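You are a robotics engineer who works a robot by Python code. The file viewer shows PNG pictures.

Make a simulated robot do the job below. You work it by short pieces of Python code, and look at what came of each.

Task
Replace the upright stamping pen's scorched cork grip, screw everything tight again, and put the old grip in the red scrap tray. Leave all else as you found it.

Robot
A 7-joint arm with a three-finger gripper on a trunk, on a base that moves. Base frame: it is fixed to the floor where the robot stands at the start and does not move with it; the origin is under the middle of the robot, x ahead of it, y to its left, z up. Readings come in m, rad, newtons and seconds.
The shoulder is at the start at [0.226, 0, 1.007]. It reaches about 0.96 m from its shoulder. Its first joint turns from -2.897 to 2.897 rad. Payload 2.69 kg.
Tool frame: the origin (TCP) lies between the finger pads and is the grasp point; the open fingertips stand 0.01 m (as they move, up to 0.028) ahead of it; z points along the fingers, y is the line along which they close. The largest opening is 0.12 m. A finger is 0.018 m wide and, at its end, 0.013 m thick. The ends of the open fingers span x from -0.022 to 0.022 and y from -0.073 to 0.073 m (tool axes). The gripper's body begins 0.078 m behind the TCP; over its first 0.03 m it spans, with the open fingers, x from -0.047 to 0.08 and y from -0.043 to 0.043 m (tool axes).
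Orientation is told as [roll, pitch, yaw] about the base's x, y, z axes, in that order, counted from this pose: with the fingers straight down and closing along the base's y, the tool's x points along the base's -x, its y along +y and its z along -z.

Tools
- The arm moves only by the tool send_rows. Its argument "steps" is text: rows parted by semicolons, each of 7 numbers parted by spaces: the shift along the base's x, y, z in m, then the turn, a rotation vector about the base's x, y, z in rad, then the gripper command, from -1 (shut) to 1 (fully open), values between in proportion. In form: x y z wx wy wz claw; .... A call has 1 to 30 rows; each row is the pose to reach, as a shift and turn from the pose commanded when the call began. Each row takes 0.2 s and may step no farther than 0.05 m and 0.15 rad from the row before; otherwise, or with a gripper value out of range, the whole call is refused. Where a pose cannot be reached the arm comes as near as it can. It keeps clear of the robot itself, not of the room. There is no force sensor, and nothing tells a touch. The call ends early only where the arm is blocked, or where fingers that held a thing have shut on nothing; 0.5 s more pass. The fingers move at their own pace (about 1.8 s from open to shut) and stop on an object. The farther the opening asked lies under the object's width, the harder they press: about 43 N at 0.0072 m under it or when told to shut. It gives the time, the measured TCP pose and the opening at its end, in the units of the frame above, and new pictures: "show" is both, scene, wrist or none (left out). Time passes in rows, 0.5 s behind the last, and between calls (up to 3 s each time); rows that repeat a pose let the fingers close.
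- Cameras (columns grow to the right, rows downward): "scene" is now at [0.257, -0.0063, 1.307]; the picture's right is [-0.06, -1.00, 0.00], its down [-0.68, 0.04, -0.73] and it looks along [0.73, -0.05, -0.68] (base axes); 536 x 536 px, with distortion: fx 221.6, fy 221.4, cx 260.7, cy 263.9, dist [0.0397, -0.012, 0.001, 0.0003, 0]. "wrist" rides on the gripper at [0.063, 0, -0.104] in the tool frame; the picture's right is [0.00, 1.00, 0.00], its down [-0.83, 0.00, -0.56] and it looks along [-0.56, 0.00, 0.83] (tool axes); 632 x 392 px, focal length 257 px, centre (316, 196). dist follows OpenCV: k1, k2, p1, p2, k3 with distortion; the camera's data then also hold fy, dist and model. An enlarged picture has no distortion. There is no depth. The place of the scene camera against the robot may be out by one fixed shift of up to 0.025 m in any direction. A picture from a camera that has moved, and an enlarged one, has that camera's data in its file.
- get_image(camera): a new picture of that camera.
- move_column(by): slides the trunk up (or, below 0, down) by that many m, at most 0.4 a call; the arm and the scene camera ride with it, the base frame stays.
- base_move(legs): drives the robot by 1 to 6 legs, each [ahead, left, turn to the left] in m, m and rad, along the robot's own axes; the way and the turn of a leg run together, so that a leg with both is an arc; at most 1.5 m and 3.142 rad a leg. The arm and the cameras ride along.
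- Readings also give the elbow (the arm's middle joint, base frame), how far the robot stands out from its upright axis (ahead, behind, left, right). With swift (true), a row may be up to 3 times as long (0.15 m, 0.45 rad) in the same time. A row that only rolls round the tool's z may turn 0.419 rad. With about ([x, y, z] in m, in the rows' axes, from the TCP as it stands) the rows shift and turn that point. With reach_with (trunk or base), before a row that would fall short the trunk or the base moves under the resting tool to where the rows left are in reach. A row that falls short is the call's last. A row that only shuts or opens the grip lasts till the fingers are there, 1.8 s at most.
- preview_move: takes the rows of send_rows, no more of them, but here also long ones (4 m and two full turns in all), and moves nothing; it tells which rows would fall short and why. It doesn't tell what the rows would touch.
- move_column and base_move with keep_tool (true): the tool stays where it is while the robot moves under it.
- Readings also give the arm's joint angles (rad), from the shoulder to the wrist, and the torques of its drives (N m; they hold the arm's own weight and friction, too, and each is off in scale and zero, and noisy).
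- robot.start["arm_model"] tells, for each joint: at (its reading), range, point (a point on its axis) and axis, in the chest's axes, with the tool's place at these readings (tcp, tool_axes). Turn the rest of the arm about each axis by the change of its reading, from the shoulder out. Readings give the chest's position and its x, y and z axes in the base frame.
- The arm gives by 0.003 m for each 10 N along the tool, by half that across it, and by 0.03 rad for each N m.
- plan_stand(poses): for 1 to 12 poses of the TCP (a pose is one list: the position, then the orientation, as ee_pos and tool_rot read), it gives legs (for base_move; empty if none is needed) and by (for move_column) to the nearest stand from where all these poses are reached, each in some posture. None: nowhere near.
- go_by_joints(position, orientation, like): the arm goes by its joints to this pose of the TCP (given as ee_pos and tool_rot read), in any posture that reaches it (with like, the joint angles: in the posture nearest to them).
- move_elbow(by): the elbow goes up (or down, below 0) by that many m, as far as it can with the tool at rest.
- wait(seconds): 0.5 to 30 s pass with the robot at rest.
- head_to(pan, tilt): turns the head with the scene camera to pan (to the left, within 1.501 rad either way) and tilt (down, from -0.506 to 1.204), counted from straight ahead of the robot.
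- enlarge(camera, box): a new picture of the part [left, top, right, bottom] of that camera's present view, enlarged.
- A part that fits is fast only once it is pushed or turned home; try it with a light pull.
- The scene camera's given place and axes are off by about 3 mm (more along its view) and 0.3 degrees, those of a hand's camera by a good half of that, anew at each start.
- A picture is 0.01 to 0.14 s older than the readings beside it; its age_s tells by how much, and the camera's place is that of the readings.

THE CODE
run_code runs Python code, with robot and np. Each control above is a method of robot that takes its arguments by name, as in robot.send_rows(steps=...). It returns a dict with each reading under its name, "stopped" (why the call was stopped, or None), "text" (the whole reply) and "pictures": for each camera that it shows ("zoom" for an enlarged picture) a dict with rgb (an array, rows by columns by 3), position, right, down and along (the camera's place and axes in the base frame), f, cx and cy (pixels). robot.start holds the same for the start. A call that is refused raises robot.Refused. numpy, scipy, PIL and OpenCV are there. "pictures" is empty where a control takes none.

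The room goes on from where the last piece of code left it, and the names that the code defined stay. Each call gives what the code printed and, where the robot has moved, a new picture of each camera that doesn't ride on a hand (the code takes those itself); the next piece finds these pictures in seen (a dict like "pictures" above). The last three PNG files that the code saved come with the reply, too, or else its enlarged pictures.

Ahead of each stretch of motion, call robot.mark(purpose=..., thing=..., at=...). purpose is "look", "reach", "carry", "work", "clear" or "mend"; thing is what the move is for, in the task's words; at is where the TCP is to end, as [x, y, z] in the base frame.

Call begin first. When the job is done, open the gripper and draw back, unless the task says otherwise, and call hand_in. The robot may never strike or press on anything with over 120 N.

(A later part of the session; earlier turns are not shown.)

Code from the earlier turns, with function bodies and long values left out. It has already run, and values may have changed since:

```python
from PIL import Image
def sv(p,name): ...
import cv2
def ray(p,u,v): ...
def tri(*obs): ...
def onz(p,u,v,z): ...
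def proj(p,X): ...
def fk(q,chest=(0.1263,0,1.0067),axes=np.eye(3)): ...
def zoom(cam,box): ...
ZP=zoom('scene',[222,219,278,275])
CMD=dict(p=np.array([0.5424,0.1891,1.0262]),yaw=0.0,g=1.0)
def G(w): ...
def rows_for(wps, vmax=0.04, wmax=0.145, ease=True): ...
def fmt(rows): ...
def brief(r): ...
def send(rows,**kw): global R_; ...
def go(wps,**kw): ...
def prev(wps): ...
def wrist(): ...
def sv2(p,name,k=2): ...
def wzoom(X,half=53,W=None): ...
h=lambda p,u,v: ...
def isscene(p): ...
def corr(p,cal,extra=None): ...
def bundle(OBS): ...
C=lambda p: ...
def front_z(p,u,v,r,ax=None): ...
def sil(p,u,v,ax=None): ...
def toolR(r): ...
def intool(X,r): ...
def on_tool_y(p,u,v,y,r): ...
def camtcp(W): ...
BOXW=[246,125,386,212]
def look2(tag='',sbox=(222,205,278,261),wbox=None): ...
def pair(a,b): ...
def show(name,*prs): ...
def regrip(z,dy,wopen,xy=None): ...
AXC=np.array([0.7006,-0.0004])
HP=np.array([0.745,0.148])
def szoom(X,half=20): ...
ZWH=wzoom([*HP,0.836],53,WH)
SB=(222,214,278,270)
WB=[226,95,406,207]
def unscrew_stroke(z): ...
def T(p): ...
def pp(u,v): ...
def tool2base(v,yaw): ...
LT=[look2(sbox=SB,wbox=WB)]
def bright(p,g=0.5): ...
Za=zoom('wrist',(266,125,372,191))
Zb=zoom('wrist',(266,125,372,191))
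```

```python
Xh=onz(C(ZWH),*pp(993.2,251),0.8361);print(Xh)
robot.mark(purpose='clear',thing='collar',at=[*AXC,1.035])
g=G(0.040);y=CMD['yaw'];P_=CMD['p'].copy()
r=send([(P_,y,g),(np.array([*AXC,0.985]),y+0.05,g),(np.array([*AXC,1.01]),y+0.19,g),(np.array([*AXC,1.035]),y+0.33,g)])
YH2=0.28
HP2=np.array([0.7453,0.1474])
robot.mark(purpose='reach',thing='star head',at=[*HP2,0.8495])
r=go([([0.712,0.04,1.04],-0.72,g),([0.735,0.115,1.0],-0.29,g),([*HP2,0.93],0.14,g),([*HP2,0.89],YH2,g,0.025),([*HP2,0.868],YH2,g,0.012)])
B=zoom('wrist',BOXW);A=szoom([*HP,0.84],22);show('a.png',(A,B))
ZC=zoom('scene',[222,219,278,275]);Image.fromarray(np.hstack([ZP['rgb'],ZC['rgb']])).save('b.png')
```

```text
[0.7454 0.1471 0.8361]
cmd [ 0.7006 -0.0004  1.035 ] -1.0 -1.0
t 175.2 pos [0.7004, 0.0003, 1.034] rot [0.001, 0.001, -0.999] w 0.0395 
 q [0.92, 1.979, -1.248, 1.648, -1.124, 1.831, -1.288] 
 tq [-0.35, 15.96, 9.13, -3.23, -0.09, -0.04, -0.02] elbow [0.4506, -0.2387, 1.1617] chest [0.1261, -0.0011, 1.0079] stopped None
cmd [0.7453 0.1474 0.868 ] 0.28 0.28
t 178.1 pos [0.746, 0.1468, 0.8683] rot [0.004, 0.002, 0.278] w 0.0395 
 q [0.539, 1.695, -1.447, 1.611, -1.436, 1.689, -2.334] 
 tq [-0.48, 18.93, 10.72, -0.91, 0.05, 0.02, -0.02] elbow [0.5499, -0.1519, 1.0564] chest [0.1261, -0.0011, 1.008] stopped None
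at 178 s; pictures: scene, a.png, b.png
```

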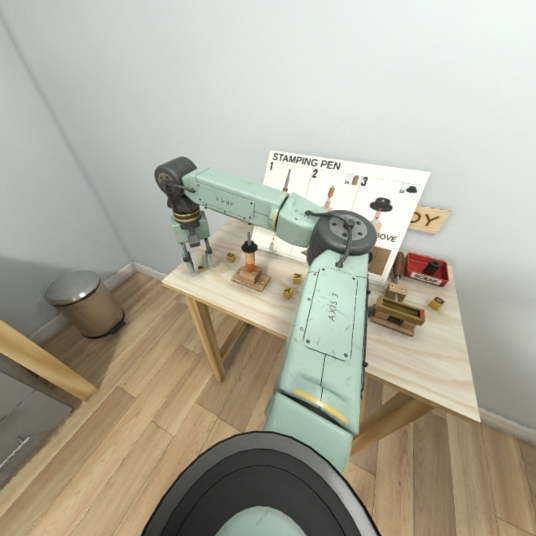

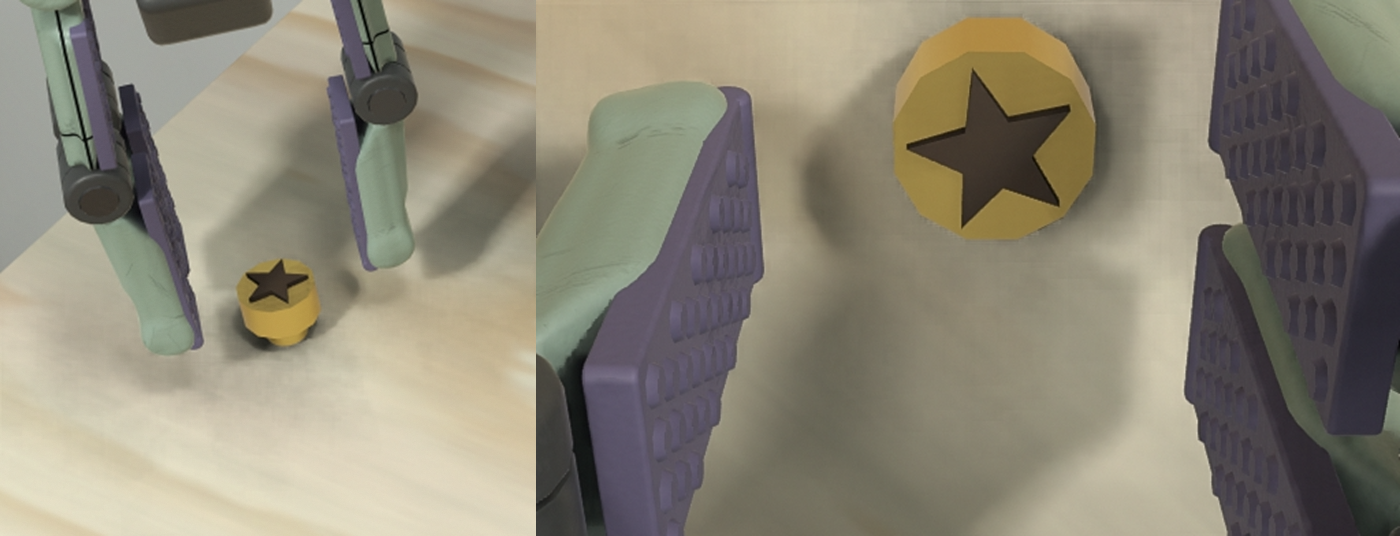

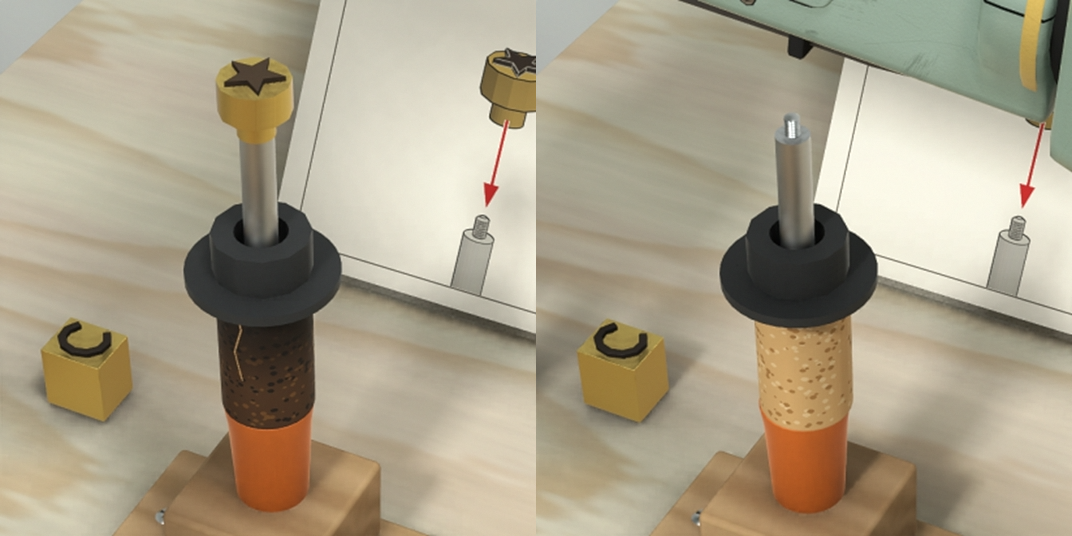

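```python
ref=onz(T(B),*pp(988.5,255),0.0143);now=onz(T(B),*pp(994.4,153.8),0.033);print(ref,now)
HP3=HP2+tool2base(now-ref,YH2);print(HP3)
assert np.linalg.norm(HP3-HP2)<0.003
r=go([([*HP3,0.8495],YH2,G(0.028),0.007)])
B=zoom('wrist',BOXW);A=szoom([*HP,0.84],22);show('a.png',(A,B))
```

```text
[-0.0003  0.0008  0.0143] [0.0007 0.0016 0.033 ]
[0.7442 0.1479]
cmd [0.7442 0.1479 0.8495] 0.28 0.28
t 179.1 pos [0.7436, 0.1474, 0.8493] rot [0.004, 0.002, 0.278] w 0.0275 
 q [0.546, 1.672, -1.47, 1.632, -1.457, 1.665, -2.323] 
 tq [-0.17, 19.13, 10.84, -0.7, 0.0, 0.03, -0.07] elbow [0.5508, -0.1575, 1.0459] chest [0.1262, -0.0011, 1.0079] stopped None
at 179 s; pictures: scene, a.png
```

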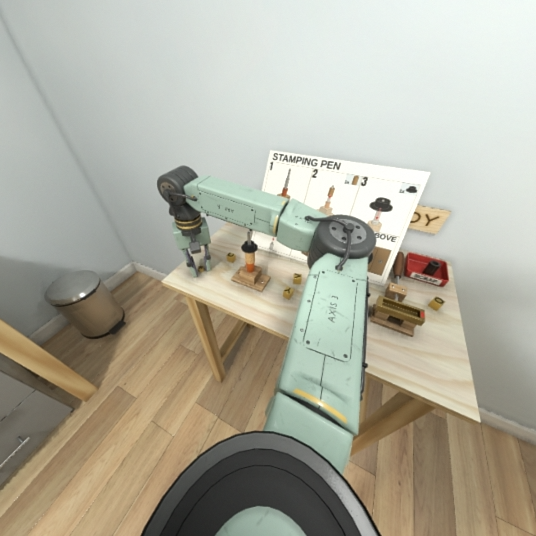

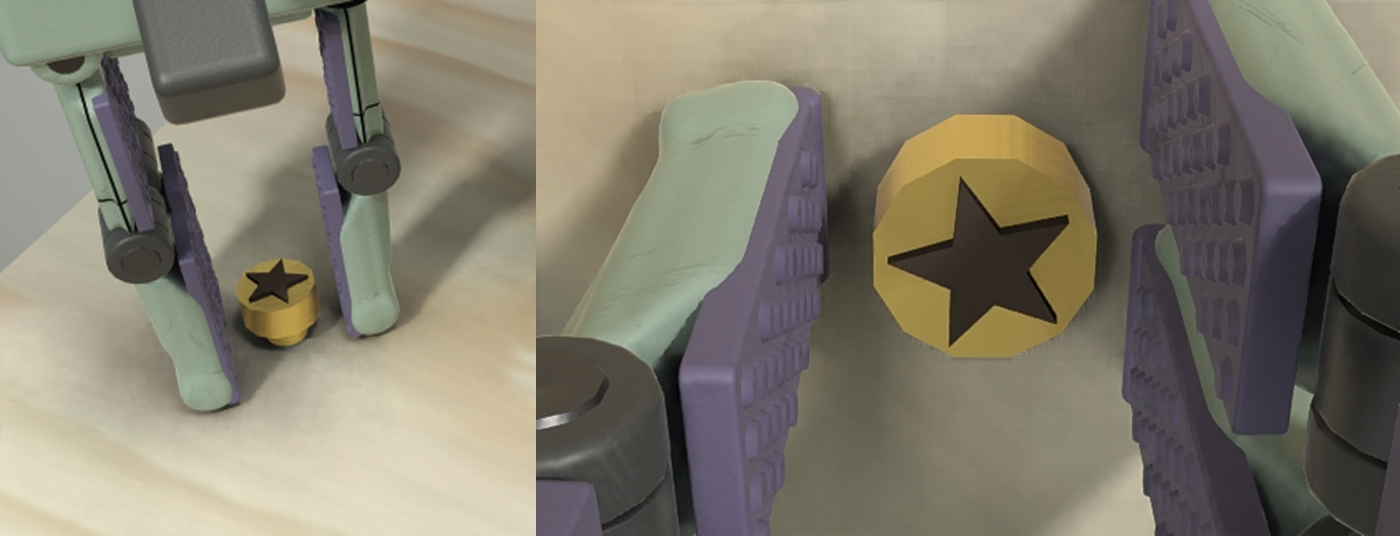

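```python
r=send([(CMD['p'].copy(),YH2,-1)])
LH0=(szoom([*HP,0.84],22),zoom('wrist',BOXW))
assert 0.016<r['width']<0.02
robot.mark(purpose='carry',thing='star head, onto the pen',at=[*AXC,1.017])
YS=0.1
A6=np.array([0.7002,-0.0006])
r=go([([*HP3,0.865],YH2,-1,0.016),([0.742,0.14,0.96],0.24,-1),([0.728,0.09,1.025],0.18,-1),([0.706,0.015,1.042],0.12,-1,0.03),([*A6,1.036],YS,-1,0.01),([*A6,1.0245],YS,-1,0.004)])
HB=(234,217,264,247)
LH1=(zoom('scene',HB),zoom('wrist',BOXW));show('a.png',LH0,LH1);sv2(LH1[0],'b.png')
ZH1=zoom('wrist',(256,95,382,173));sv2(ZH1,'c.png')
```

```text
cmd [0.7442 0.1479 0.8495] 0.28 0.28
t 180.0 pos [0.7436, 0.1474, 0.8493] rot [0.004, 0.002, 0.278] w 0.0186 
 q [0.546, 1.672, -1.47, 1.632, -1.459, 1.665, -2.323] 
 tq [-0.39, 18.75, 10.72, -0.79, 0.02, 0.02, -0.09] elbow [0.5508, -0.1575, 1.0459] chest [0.1261, -0.0011, 1.0079] stopped None
cmd [ 0.7002 -0.0006  1.0245] 0.1 0.1
t 183.3 pos [0.6995, -0.0007, 1.0265] rot [-0.001, 0.001, 0.102] w 0.0186 
 q [0.901, 1.915, -1.21, 1.66, -1.176, 1.88, -2.36] 
 tq [-0.77, 16.37, 9.53, -3.25, -0.04, 0.02, -0.12] elbow [0.4572, -0.2418, 1.1412] chest [0.1268, -0.0013, 1.0065] stopped None
at 183 s; pictures: scene, a.png, b.png, c.png
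```

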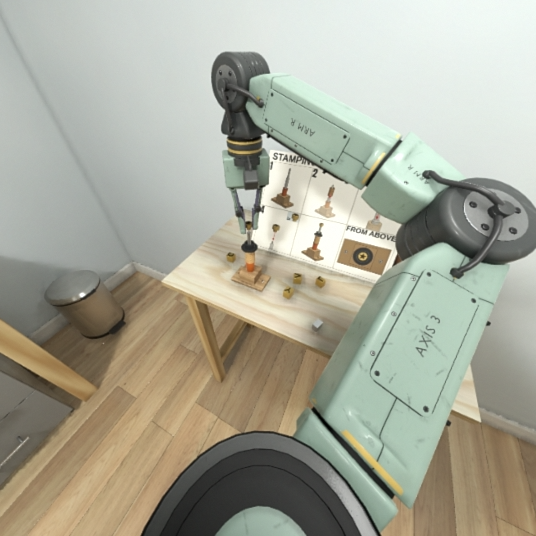

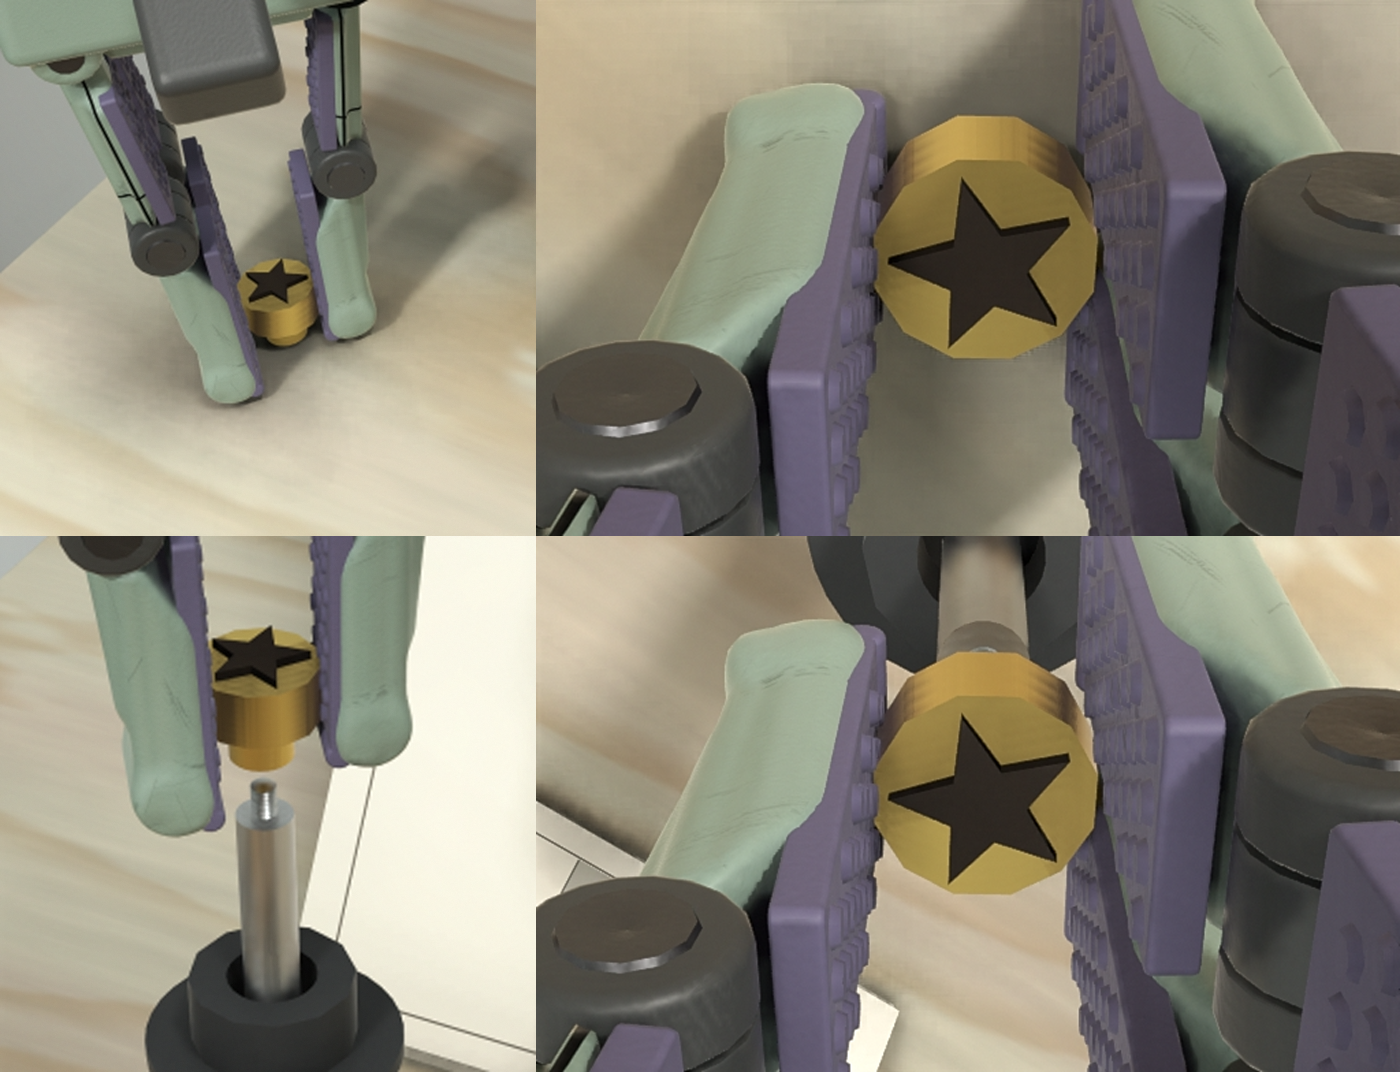

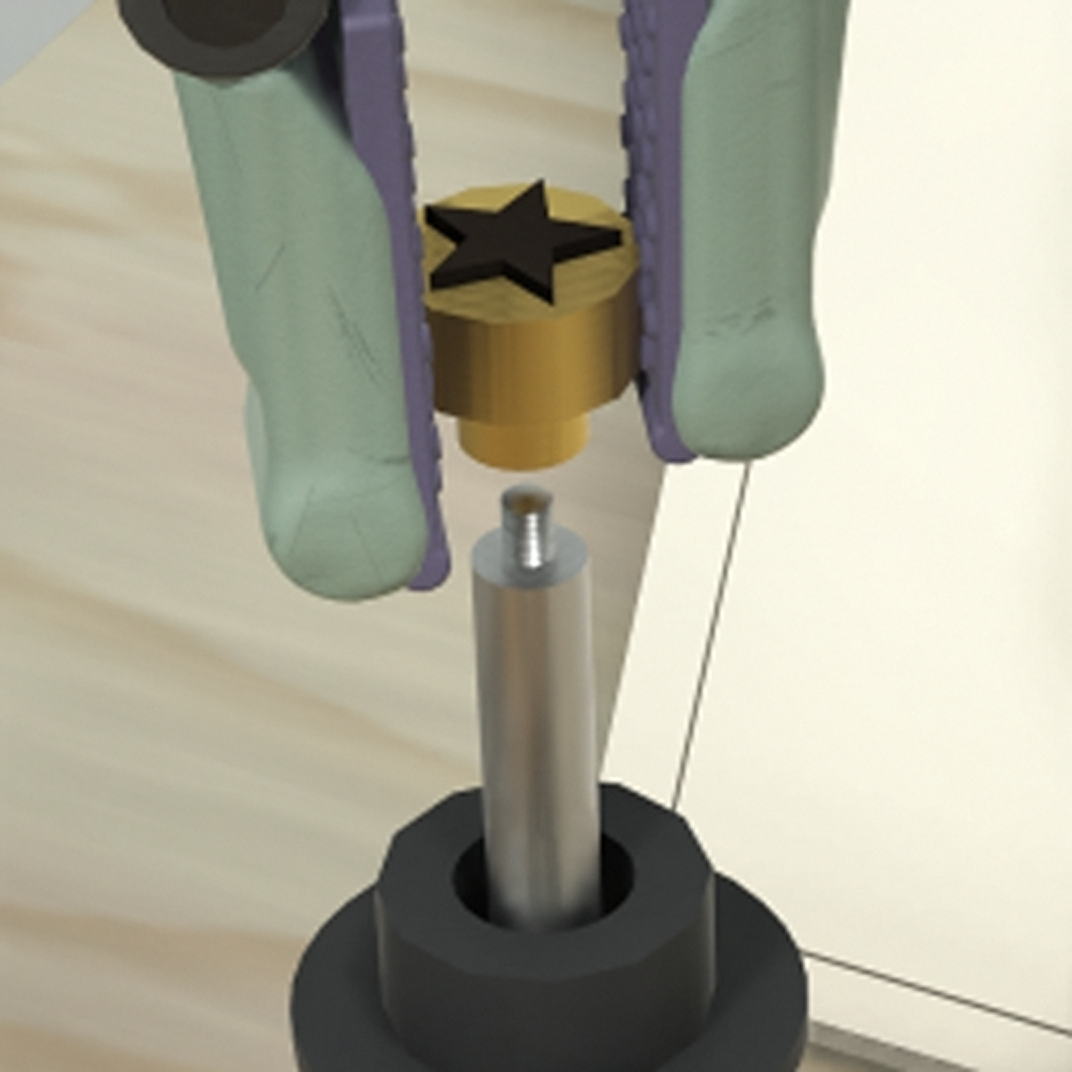

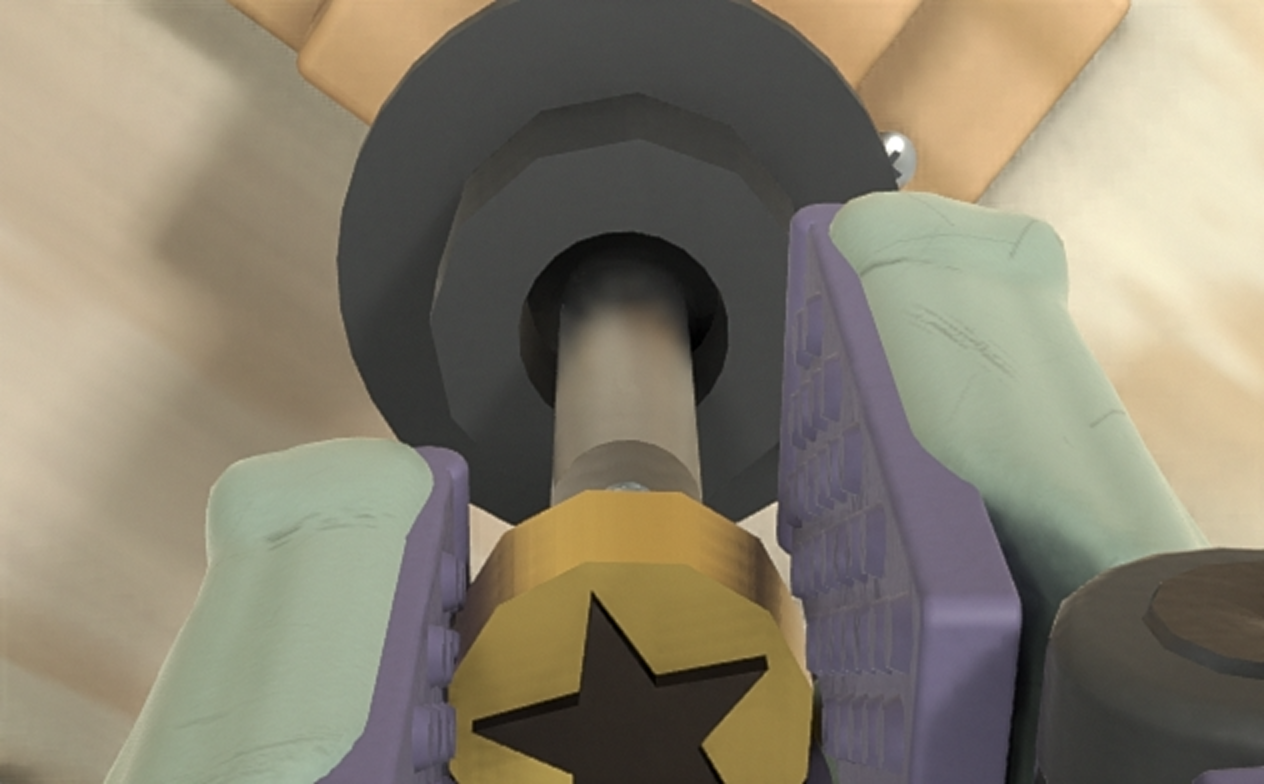

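```python
Xs,e1=tri(h(C(LH1[0]),514.8,235.5),(C(LH1[1]),*pp(985.6,268.5)))
Xo,e2=tri(h(C(LH1[0]),543.5,878),h(C(ZH1),623.5,333))
Xf,e3=tri(h(C(LH1[0]),537,589),h(C(ZH1),627,440))
Xb,e4=tri(h(C(LH1[0]),531,324),h(C(ZH1),632,562))
print(Xs,Xo,Xf+[0.0047,0.0005,0],Xb+[0.0093,0.0009,0],e1,e2,e3,e4)
```

```text
[ 0.6986 -0.0009  1.0145] [ 0.6982 -0.0009  0.9547] [ 0.6986 -0.0009  0.9858] [ 0.6993 -0.0009  1.0123] [4.569251726485151e-05, 4.5692517264838996e-05] [4.189361406688695e-05, 4.189361406688841e-05] [2.072198201630728e-05, 2.072198201631279e-05] [7.095561824154865e-05, 7.09556182415548e-05]
at 183 s; pictures: none, as the robot has not moved
```

```python
A7=A6+np.array([-0.0003,0])
r=go([([*A7,1.0225],YS,-1,0.003),([*A7,1.0146],YS,-1,0.002)])
LH2=(zoom('scene',HB),zoom('wrist',BOXW));show('a.png',LH1,LH2)
```

```text
cmd [ 0.6999 -0.0006  1.0146] 0.1 0.1
t 184.6 pos [0.7, -0.0001, 1.0187] rot [0.001, 0.001, 0.103] w 0.0186 
 q [0.906, 1.902, -1.216, 1.676, -1.187, 1.868, -2.358] 
 tq [1.12, 14.02, 6.82, -2.61, -0.67, 0.01, -0.01] elbow [0.461, -0.2449, 1.1363] chest [0.1266, -0.0001, 1.0065] stopped None
at 185 s; pictures: scene, a.png
```

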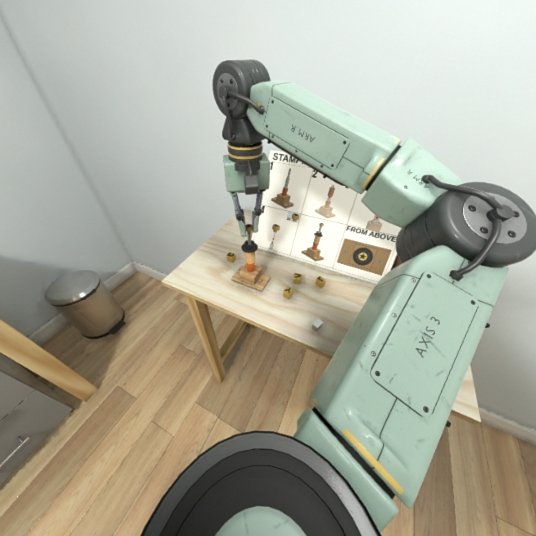

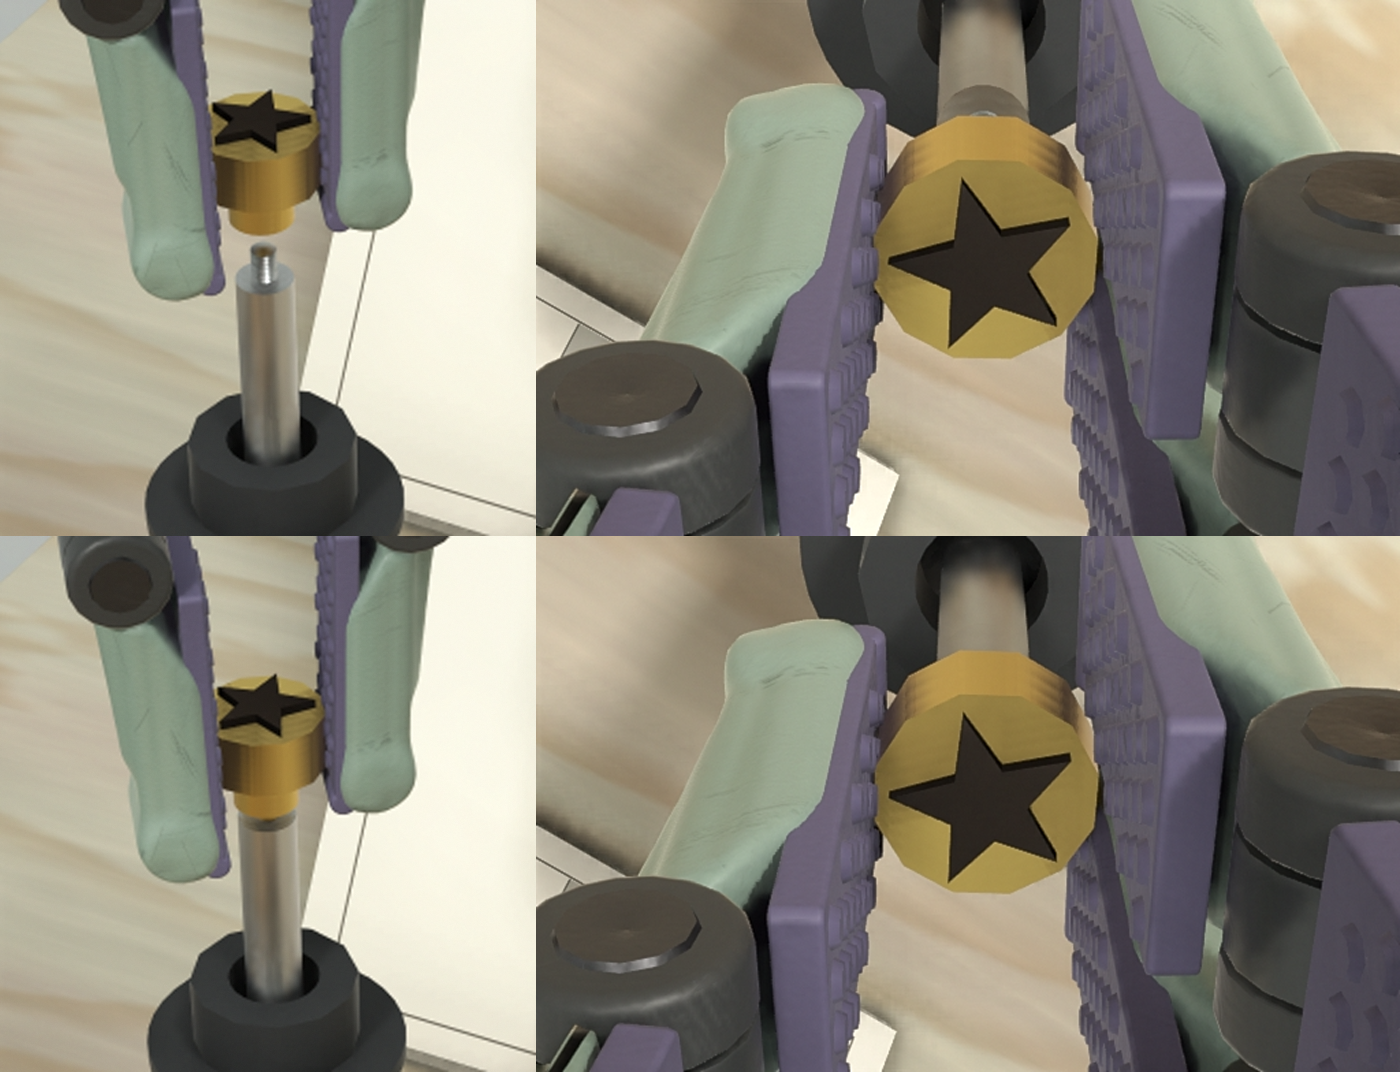

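```python
A8=np.array([0.7004,-0.0003])
robot.mark(purpose='work',thing='star head: screw it tight',at=[*A8,1.0145])
r=go([([*A8,1.0146],YS-0.14,-1),(None,YS-0.6,-1,0.04,0.23),(None,-5.14,-1,0.04,0.38)])
LH3=(zoom('scene',HB),zoom('wrist',BOXW));show('a.png',LH2,LH3)
```

```text
cmd [ 0.7004 -0.0003  1.0146] -5.14 1.143
t 188.2 pos [0.6998, -0.0007, 1.0178] rot [-0.005, 0.003, 1.146] w 0.0186 
 q [0.96, 2.08, -1.363, 1.677, -1.04, 1.7, 2.8] 
 tq [-0.61, 13.88, 7.01, -2.88, 0.08, -0.23, -0.03] elbow [0.4345, -0.2355, 1.1884] chest [0.1266, -0.0003, 1.0068] stopped None
at 188 s; pictures: scene, a.png
```

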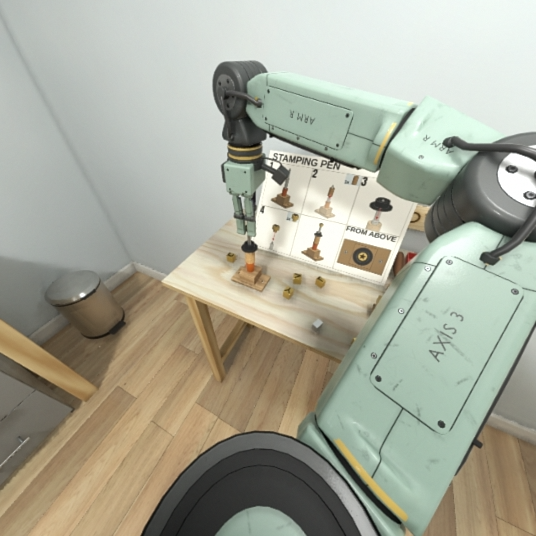

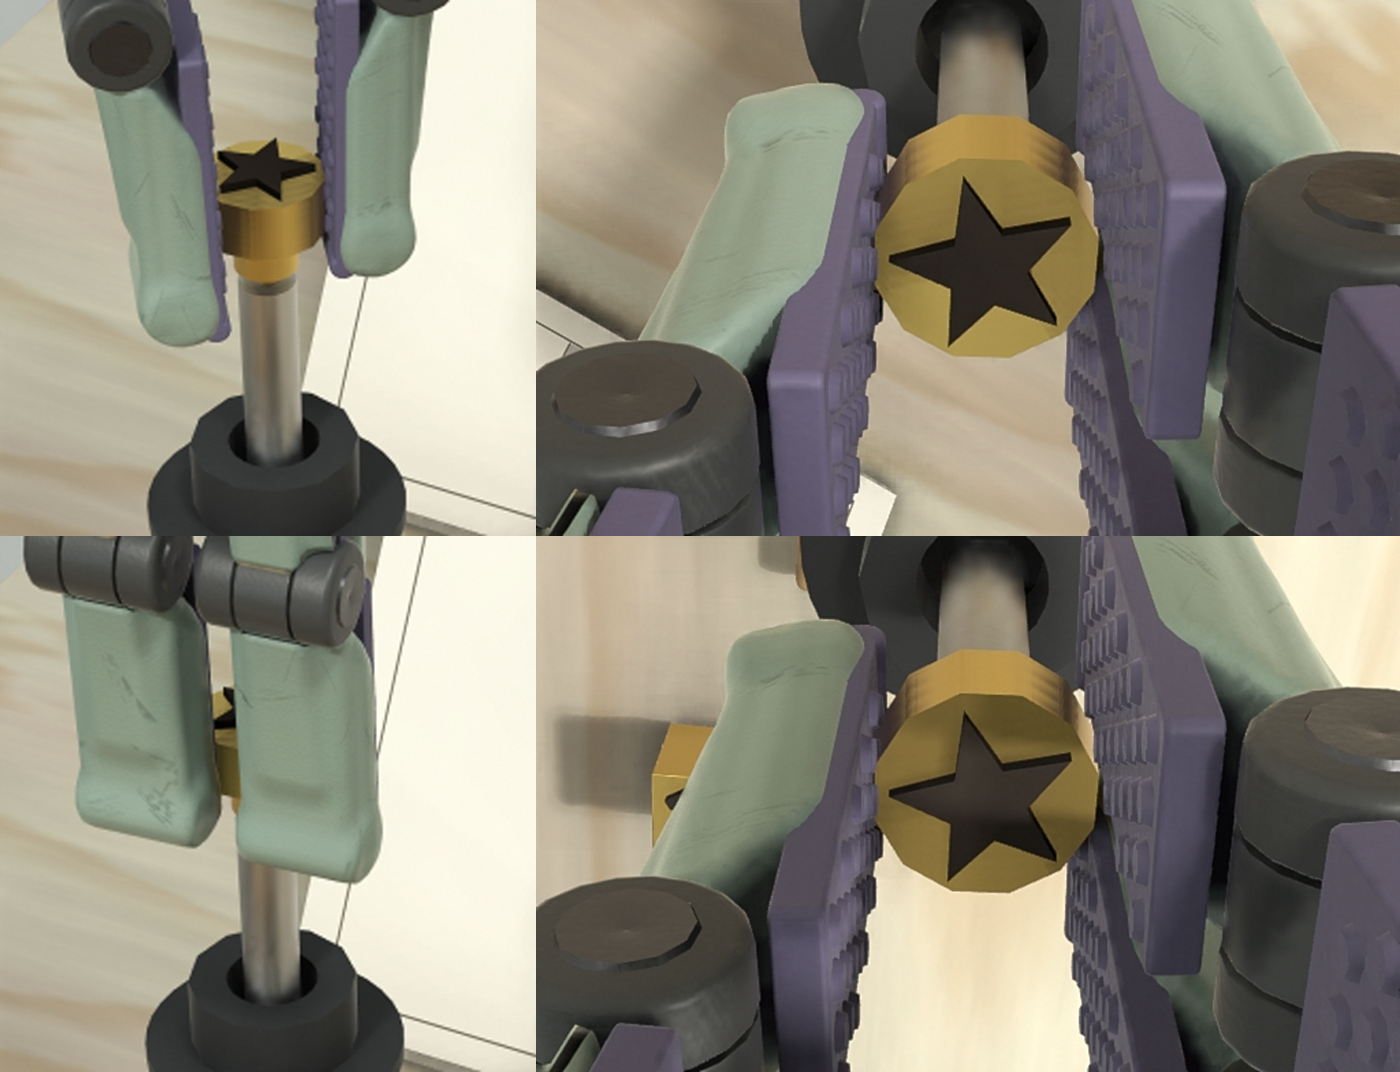

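```python
r=go([([*A8,1.0195],None,-1,0.003)])
LH4=(zoom('scene',HB),zoom('wrist',BOXW));show('a.png',LH3,LH4)
```

```text
cmd [ 0.7004 -0.0003  1.0195] -5.14 1.143
t 188.8 pos [0.6998, -0.0007, 1.0178] rot [-0.003, 0.004, 1.146] w 0.0186 
 q [0.962, 2.082, -1.363, 1.677, -1.038, 1.7, 2.8] 
 tq [-1.67, 17.68, 11.77, -5.97, -0.03, -0.34, -0.01] elbow [0.4345, -0.2355, 1.1884] chest [0.1259, -0.0001, 1.0068] stopped None
at 189 s; pictures: scene, a.png
```

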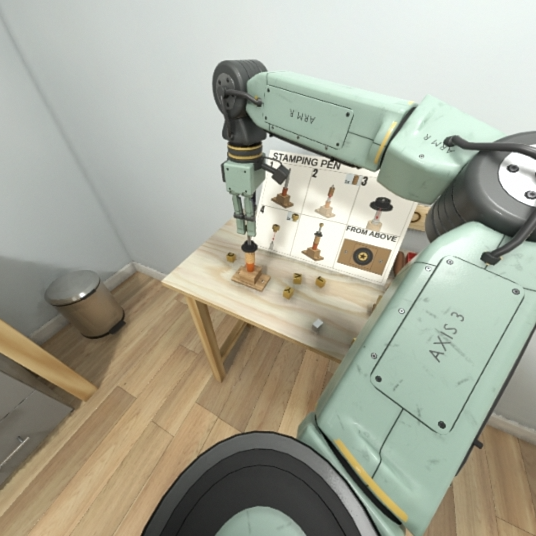

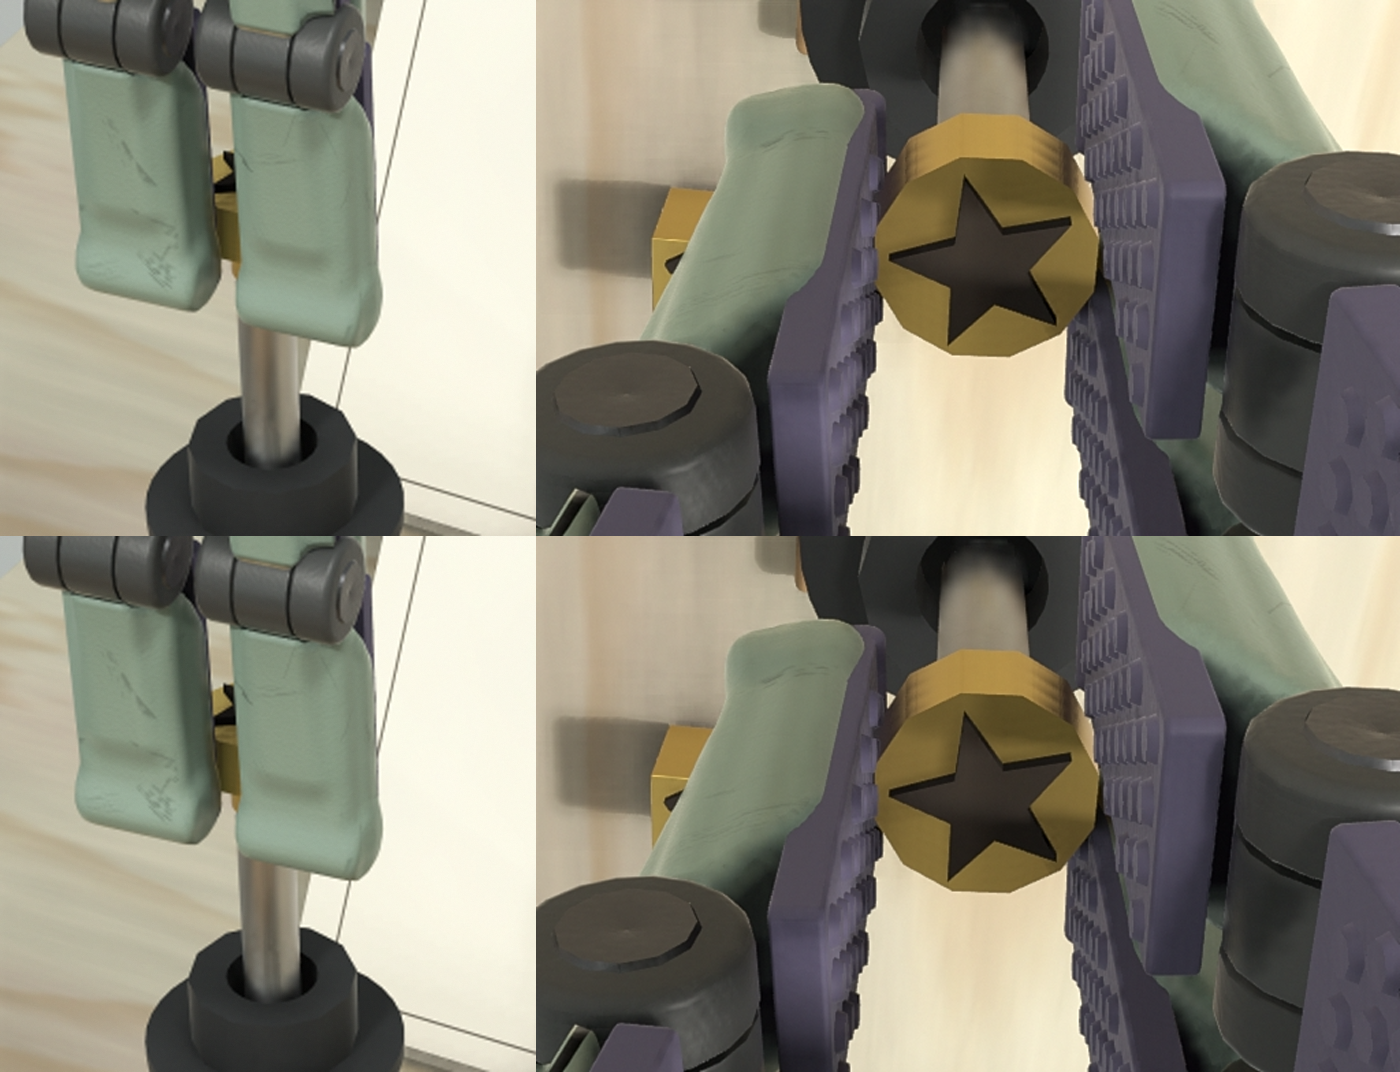

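```python
LS=[]
for z in (1.0168,1.0162,1.0156):
    regrip(z,5.76,0.034,A8)
    r=go([([*A8,z-0.001],CMD['yaw']-0.14,-1),(None,-5.14,-1,0.04,0.38)])
    LS.append((zoom('scene',HB),zoom('wrist',BOXW)))
    if r['joint torques'][6]>0.09: break
show('a.png',*LS[-2:])
```

```text
cmd [ 0.7004 -0.0003  1.0168] 0.62 0.62
t 193.0 pos [0.701, -0.0012, 1.0185] rot [0.005, 0.0, 0.623] w 0.0338 
 q [0.887, 1.859, -1.18, 1.672, -1.223, 1.911, -2.861] 
 tq [-0.93, 17.09, 9.35, -2.74, -0.02, 0.11, -0.04] elbow [0.4663, -0.2468, 1.1235] chest [0.1257, -0.0001, 1.0067] stopped None
cmd [ 0.7004 -0.0003  1.0168] 0.62 0.62
t 194.0 pos [0.7005, -0.0008, 1.0185] rot [0.002, 0.002, 0.62] w 0.0183 
 q [0.887, 1.859, -1.18, 1.672, -1.222, 1.911, -2.859] 
 tq [0.09, 16.54, 9.52, -3.04, -0.36, -0.01, -0.05] elbow [0.4663, -0.2468, 1.1235] chest [0.1255, -0.0, 1.0067] stopped None
cmd [ 0.7004 -0.0003  1.0158] -5.14 1.143
t 197.7 pos [0.7009, 0.0, 1.0171] rot [-0.002, 0.004, 1.142] w 0.0183 
 q [0.949, 2.046, -1.335, 1.674, -1.068, 1.733, 2.82] 
 tq [0.42, 14.41, 8.55, -3.37, 0.05, -0.05, -0.01] elbow [0.4389, -0.2388, 1.1786] chest [0.1255, -0.0001, 1.0065] stopped None
cmd [ 0.7004 -0.0003  1.0162] 0.62 0.62
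t 202.0 pos [0.7008, 0.0001, 1.0175] rot [0.004, -0.002, 0.62] w 0.0345 
 q [0.897, 1.885, -1.203, 1.674, -1.199, 1.881, -2.868] 
 tq [-0.41, 16.25, 9.72, -2.29, -0.05, 0.02, -0.04] elbow [0.4645, -0.2443, 1.1296] chest [0.1256, -0.0001, 1.0067] stopped None
cmd [ 0.7004 -0.0003  1.0162] 0.62 0.62
t 202.9 pos [0.701, 0.0001, 1.0171] rot [0.001, -0.001, 0.623] w 0.0181 
 q [0.897, 1.885, -1.203, 1.674, -1.201, 1.881, -2.868] 
 tq [-0.54, 17.13, 9.53, -2.27, 0.14, 0.05, -0.04] elbow [0.4645, -0.2443, 1.1296] chest [0.1256, -0.0001, 1.0067] stopped None
cmd [ 0.7004 -0.0003  1.0152] -5.14 1.143
t 206.5 pos [0.701, -0.0, 1.0162] rot [0.0, -0.003, 1.144] w 0.0181 
 q [0.958, 2.075, -1.361, 1.676, -1.042, 1.7, 2.806] 
 tq [0.25, 14.84, 8.06, -3.73, 0.13, 0.08, -0.04] elbow [0.4299, -0.2348, 1.1883] chest [0.1255, -0.0001, 1.007] stopped None
cmd [ 0.7004 -0.0003  1.0156] 0.62 0.62
t 210.8 pos [0.6995, -0.0007, 1.0162] rot [0.003, -0.004, 0.62] w 0.0343 
 q [0.888, 1.854, -1.182, 1.681, -1.227, 1.906, -2.855] 
 tq [-0.59, 17.29, 9.28, -2.27, -0.03, 0.05, -0.02] elbow [0.4631, -0.2496, 1.1203] chest [0.1261, 0.0003, 1.0072] stopped None
cmd [ 0.7004 -0.0003  1.0156] 0.62 0.62
t 211.7 pos [0.7004, 0.0002, 1.0152] rot [-0.001, -0.001, 0.618] w 0.0178 
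 q [0.888, 1.854, -1.183, 1.682, -1.229, 1.906, -2.854] 
 tq [-0.59, 17.32, 10.04, -2.15, 0.35, 0.18, -0.07] elbow [0.4631, -0.2496, 1.1203] chest [0.1264, 0.0003, 1.0071] stopped None
cmd [ 0.7004 -0.0003  1.0146] -5.14 1.143
t 215.3 pos [0.6996, -0.0001, 1.0146] rot [-0.001, -0.006, 1.146] w 0.0178 
 q [0.953, 2.04, -1.335, 1.681, -1.072, 1.724, 2.82] 
 tq [1.22, 15.95, 9.64, -5.32, -0.29, 0.4, -0.08] elbow [0.4374, -0.2406, 1.1764] chest [0.126, -0.0006, 1.0065] stopped None
at 215 s; pictures: scene, a.png
```

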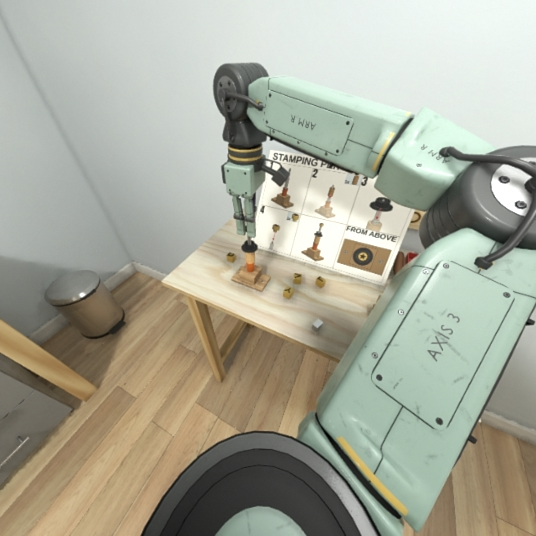

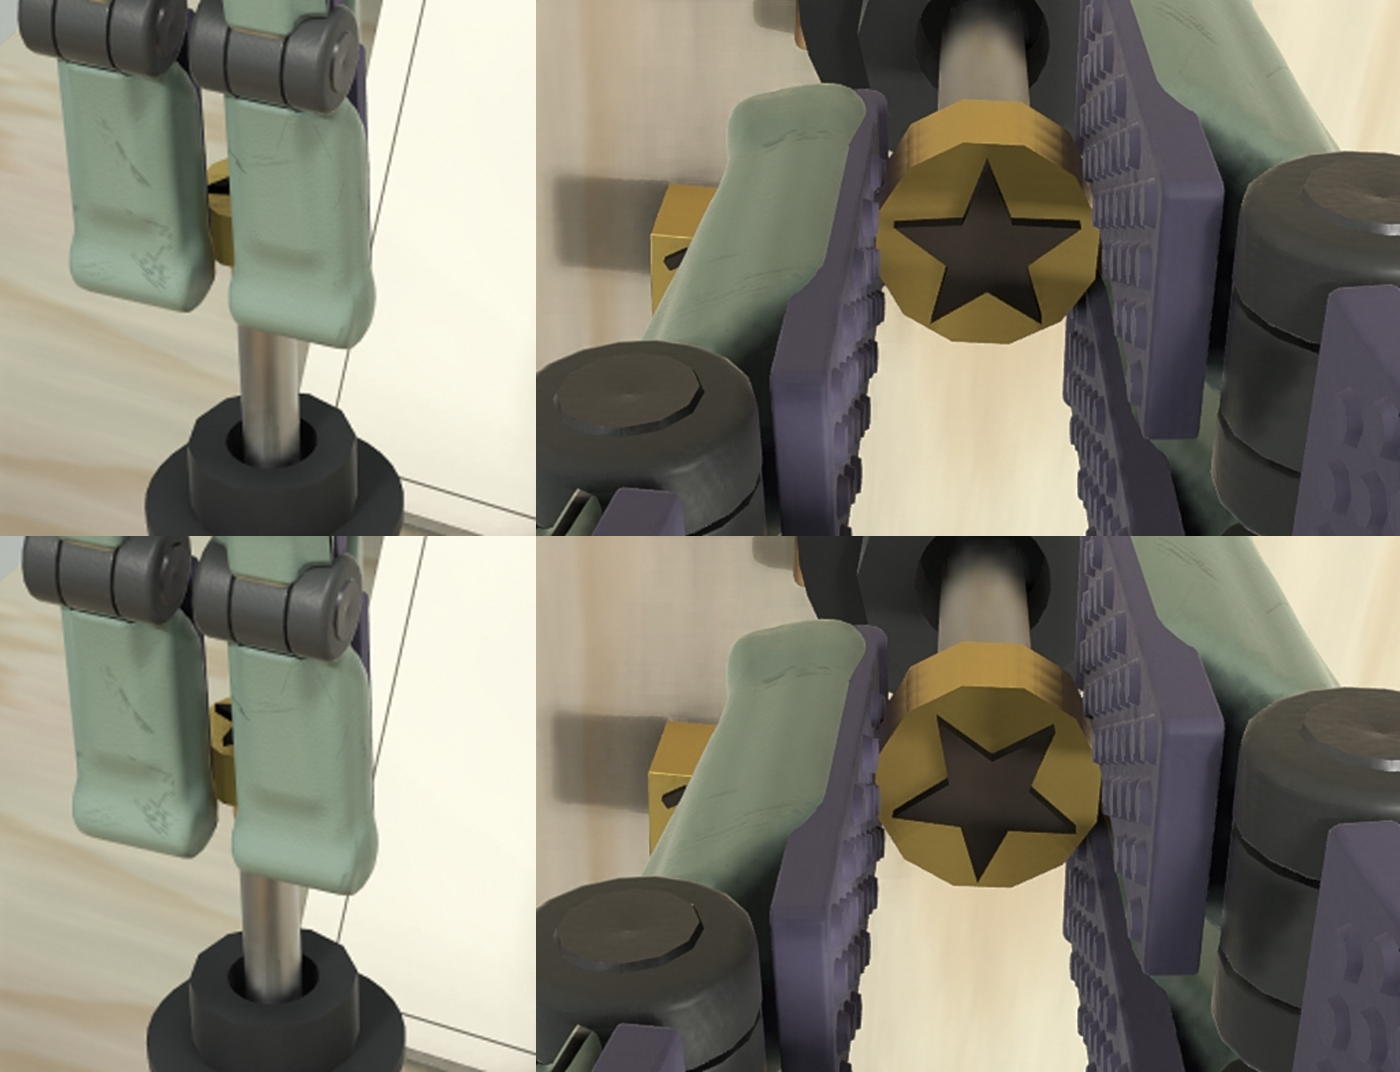

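```python
regrip(1.0147,4.712,0.034,A8)
LU=[(zoom('scene',HB),zoom('wrist',BOXW))]
for d in (1.6,0.4,0.35,0.25,0.2):
    r=go([(None,CMD['yaw']-d,-1,0.04,0.33 if d>1 else 0.2)])
    LU.append((zoom('scene',HB),zoom('wrist',BOXW)))
    if r['joint torques'][6]>0.05: break
show('a.png',LU[0],LU[-1])
```

```text
cmd [ 0.7004 -0.0003  1.0147] -0.428 -0.428
t 219.0 pos [0.6992, -0.0004, 1.0149] rot [0.005, 0.001, -0.42] w 0.0339 
 q [0.908, 1.899, -1.22, 1.682, -1.189, 1.859, -1.831] 
 tq [-0.8, 16.25, 9.56, -3.2, -0.04, 0.08, -0.03] elbow [0.4578, -0.244, 1.1336] chest [0.126, -0.0008, 1.0061] stopped None
cmd [ 0.7004 -0.0003  1.0147] -0.428 -0.428
t 219.9 pos [0.6998, -0.0003, 1.0145] rot [0.005, -0.001, -0.429] w 0.018 
 q [0.908, 1.901, -1.22, 1.682, -1.187, 1.859, -1.822] 
 tq [-0.79, 16.64, 9.69, -2.88, 0.06, -0.12, -0.05] elbow [0.4597, -0.245, 1.1355] chest [0.1259, -0.0009, 1.0061] stopped None
cmd [ 0.7004 -0.0003  1.0147] -2.028 -2.028
t 221.3 pos [0.7002, 0.0002, 1.0155] rot [0.004, 0.002, -2.027] w 0.018 
 q [0.944, 2.005, -1.309, 1.688, -1.103, 1.756, -0.269] 
 tq [-0.39, 16.15, 8.96, -4.17, -0.07, 0.26, -0.08] elbow [0.4432, -0.2409, 1.1677] chest [0.1263, 0.0003, 1.0072] stopped None
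cmd [ 0.7004 -0.0003  1.0147] -2.428 -2.428
t 222.1 pos [0.7004, 0.0004, 1.0154] rot [0.003, -0.002, -2.432] w 0.018 
 q [0.941, 2.005, -1.307, 1.681, -1.101, 1.761, 0.134] 
 tq [0.3, 15.64, 9.92, -4.77, -0.69, -0.57, 0.0] elbow [0.4444, -0.2399, 1.1662] chest [0.1259, 0.001, 1.0071] stopped None
cmd [ 0.7004 -0.0003  1.0147] -2.778 -2.778
t 222.9 pos [0.7005, 0.0005, 1.0154] rot [0.002, -0.003, -2.777] w 0.018 
 q [0.939, 1.998, -1.302, 1.681, -1.107, 1.768, 0.482] 
 tq [0.7, 16.97, 9.68, -5.69, -0.7, 0.07, -0.02] elbow [0.4437, -0.2394, 1.165] chest [0.1261, 0.0011, 1.0073] stopped None
cmd [ 0.7004 -0.0003  1.0147] -3.028 -3.028
t 223.6 pos [0.7006, 0.0005, 1.0154] rot [0.001, -0.003, -3.02] w 0.018 
 q [0.948, 2.033, -1.332, 1.679, -1.077, 1.738, 0.709] 
 tq [1.35, 16.81, 9.52, -6.05, -0.83, -0.09, 0.09] elbow [0.4394, -0.2378, 1.173] chest [0.1261, 0.0011, 1.0072] stopped None
at 224 s; pictures: scene, a.png
```

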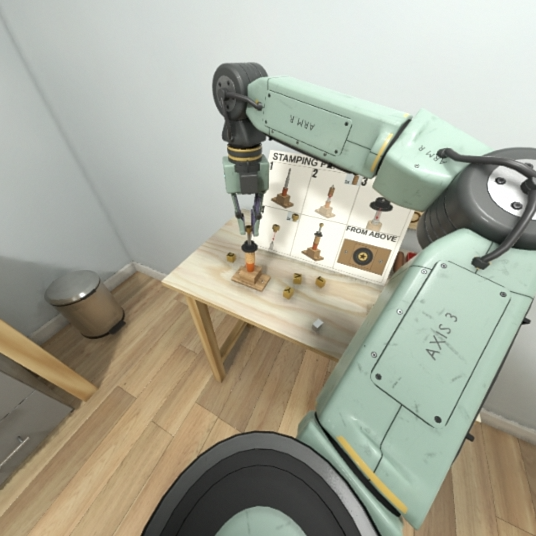

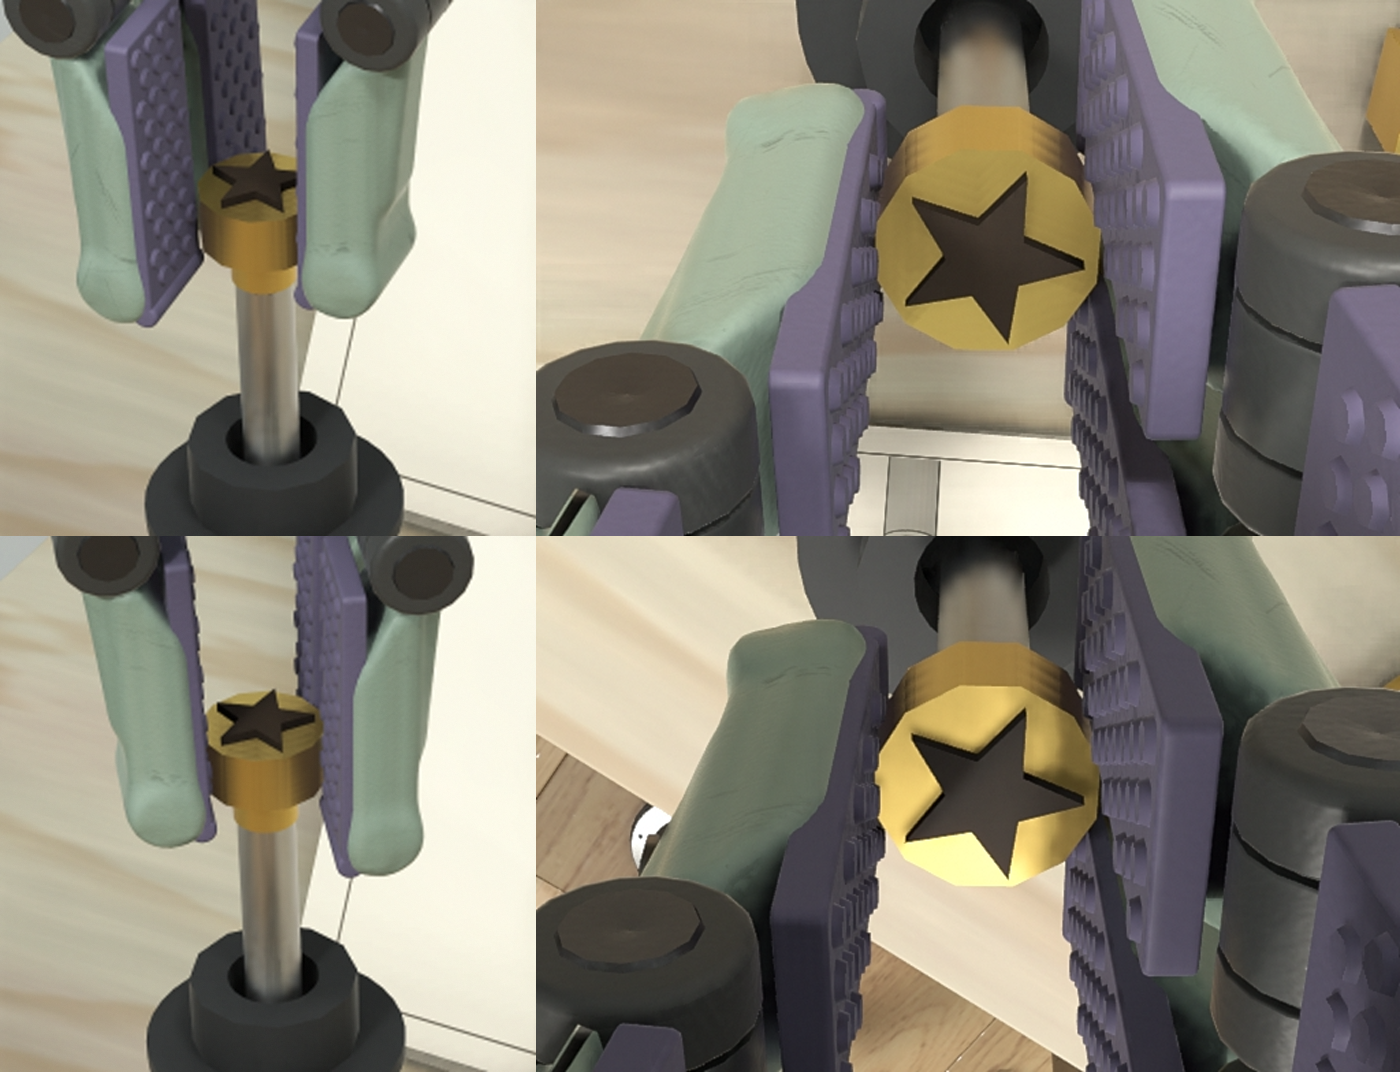

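```python
r=go([(None,CMD['yaw']-0.24,-1,0.04,0.08)])
LU.append((zoom('scene',HB),zoom('wrist',BOXW)))
show('a.png',LU[-2],LU[-1])
```

```text
cmd [ 0.7004 -0.0003  1.0147] -3.268 3.015
t 224.5 pos [0.6997, 0.0006, 1.016] rot [-0.003, -0.007, 3.024] w 0.018 
 q [0.942, 2.012, -1.316, 1.677, -1.089, 1.754, 0.955] 
 tq [1.62, 17.07, 9.49, -5.23, -0.37, 0.38, 0.22] elbow [0.4427, -0.2404, 1.1703] chest [0.1262, 0.001, 1.0076] stopped None
at 224 s; pictures: scene, a.png
```

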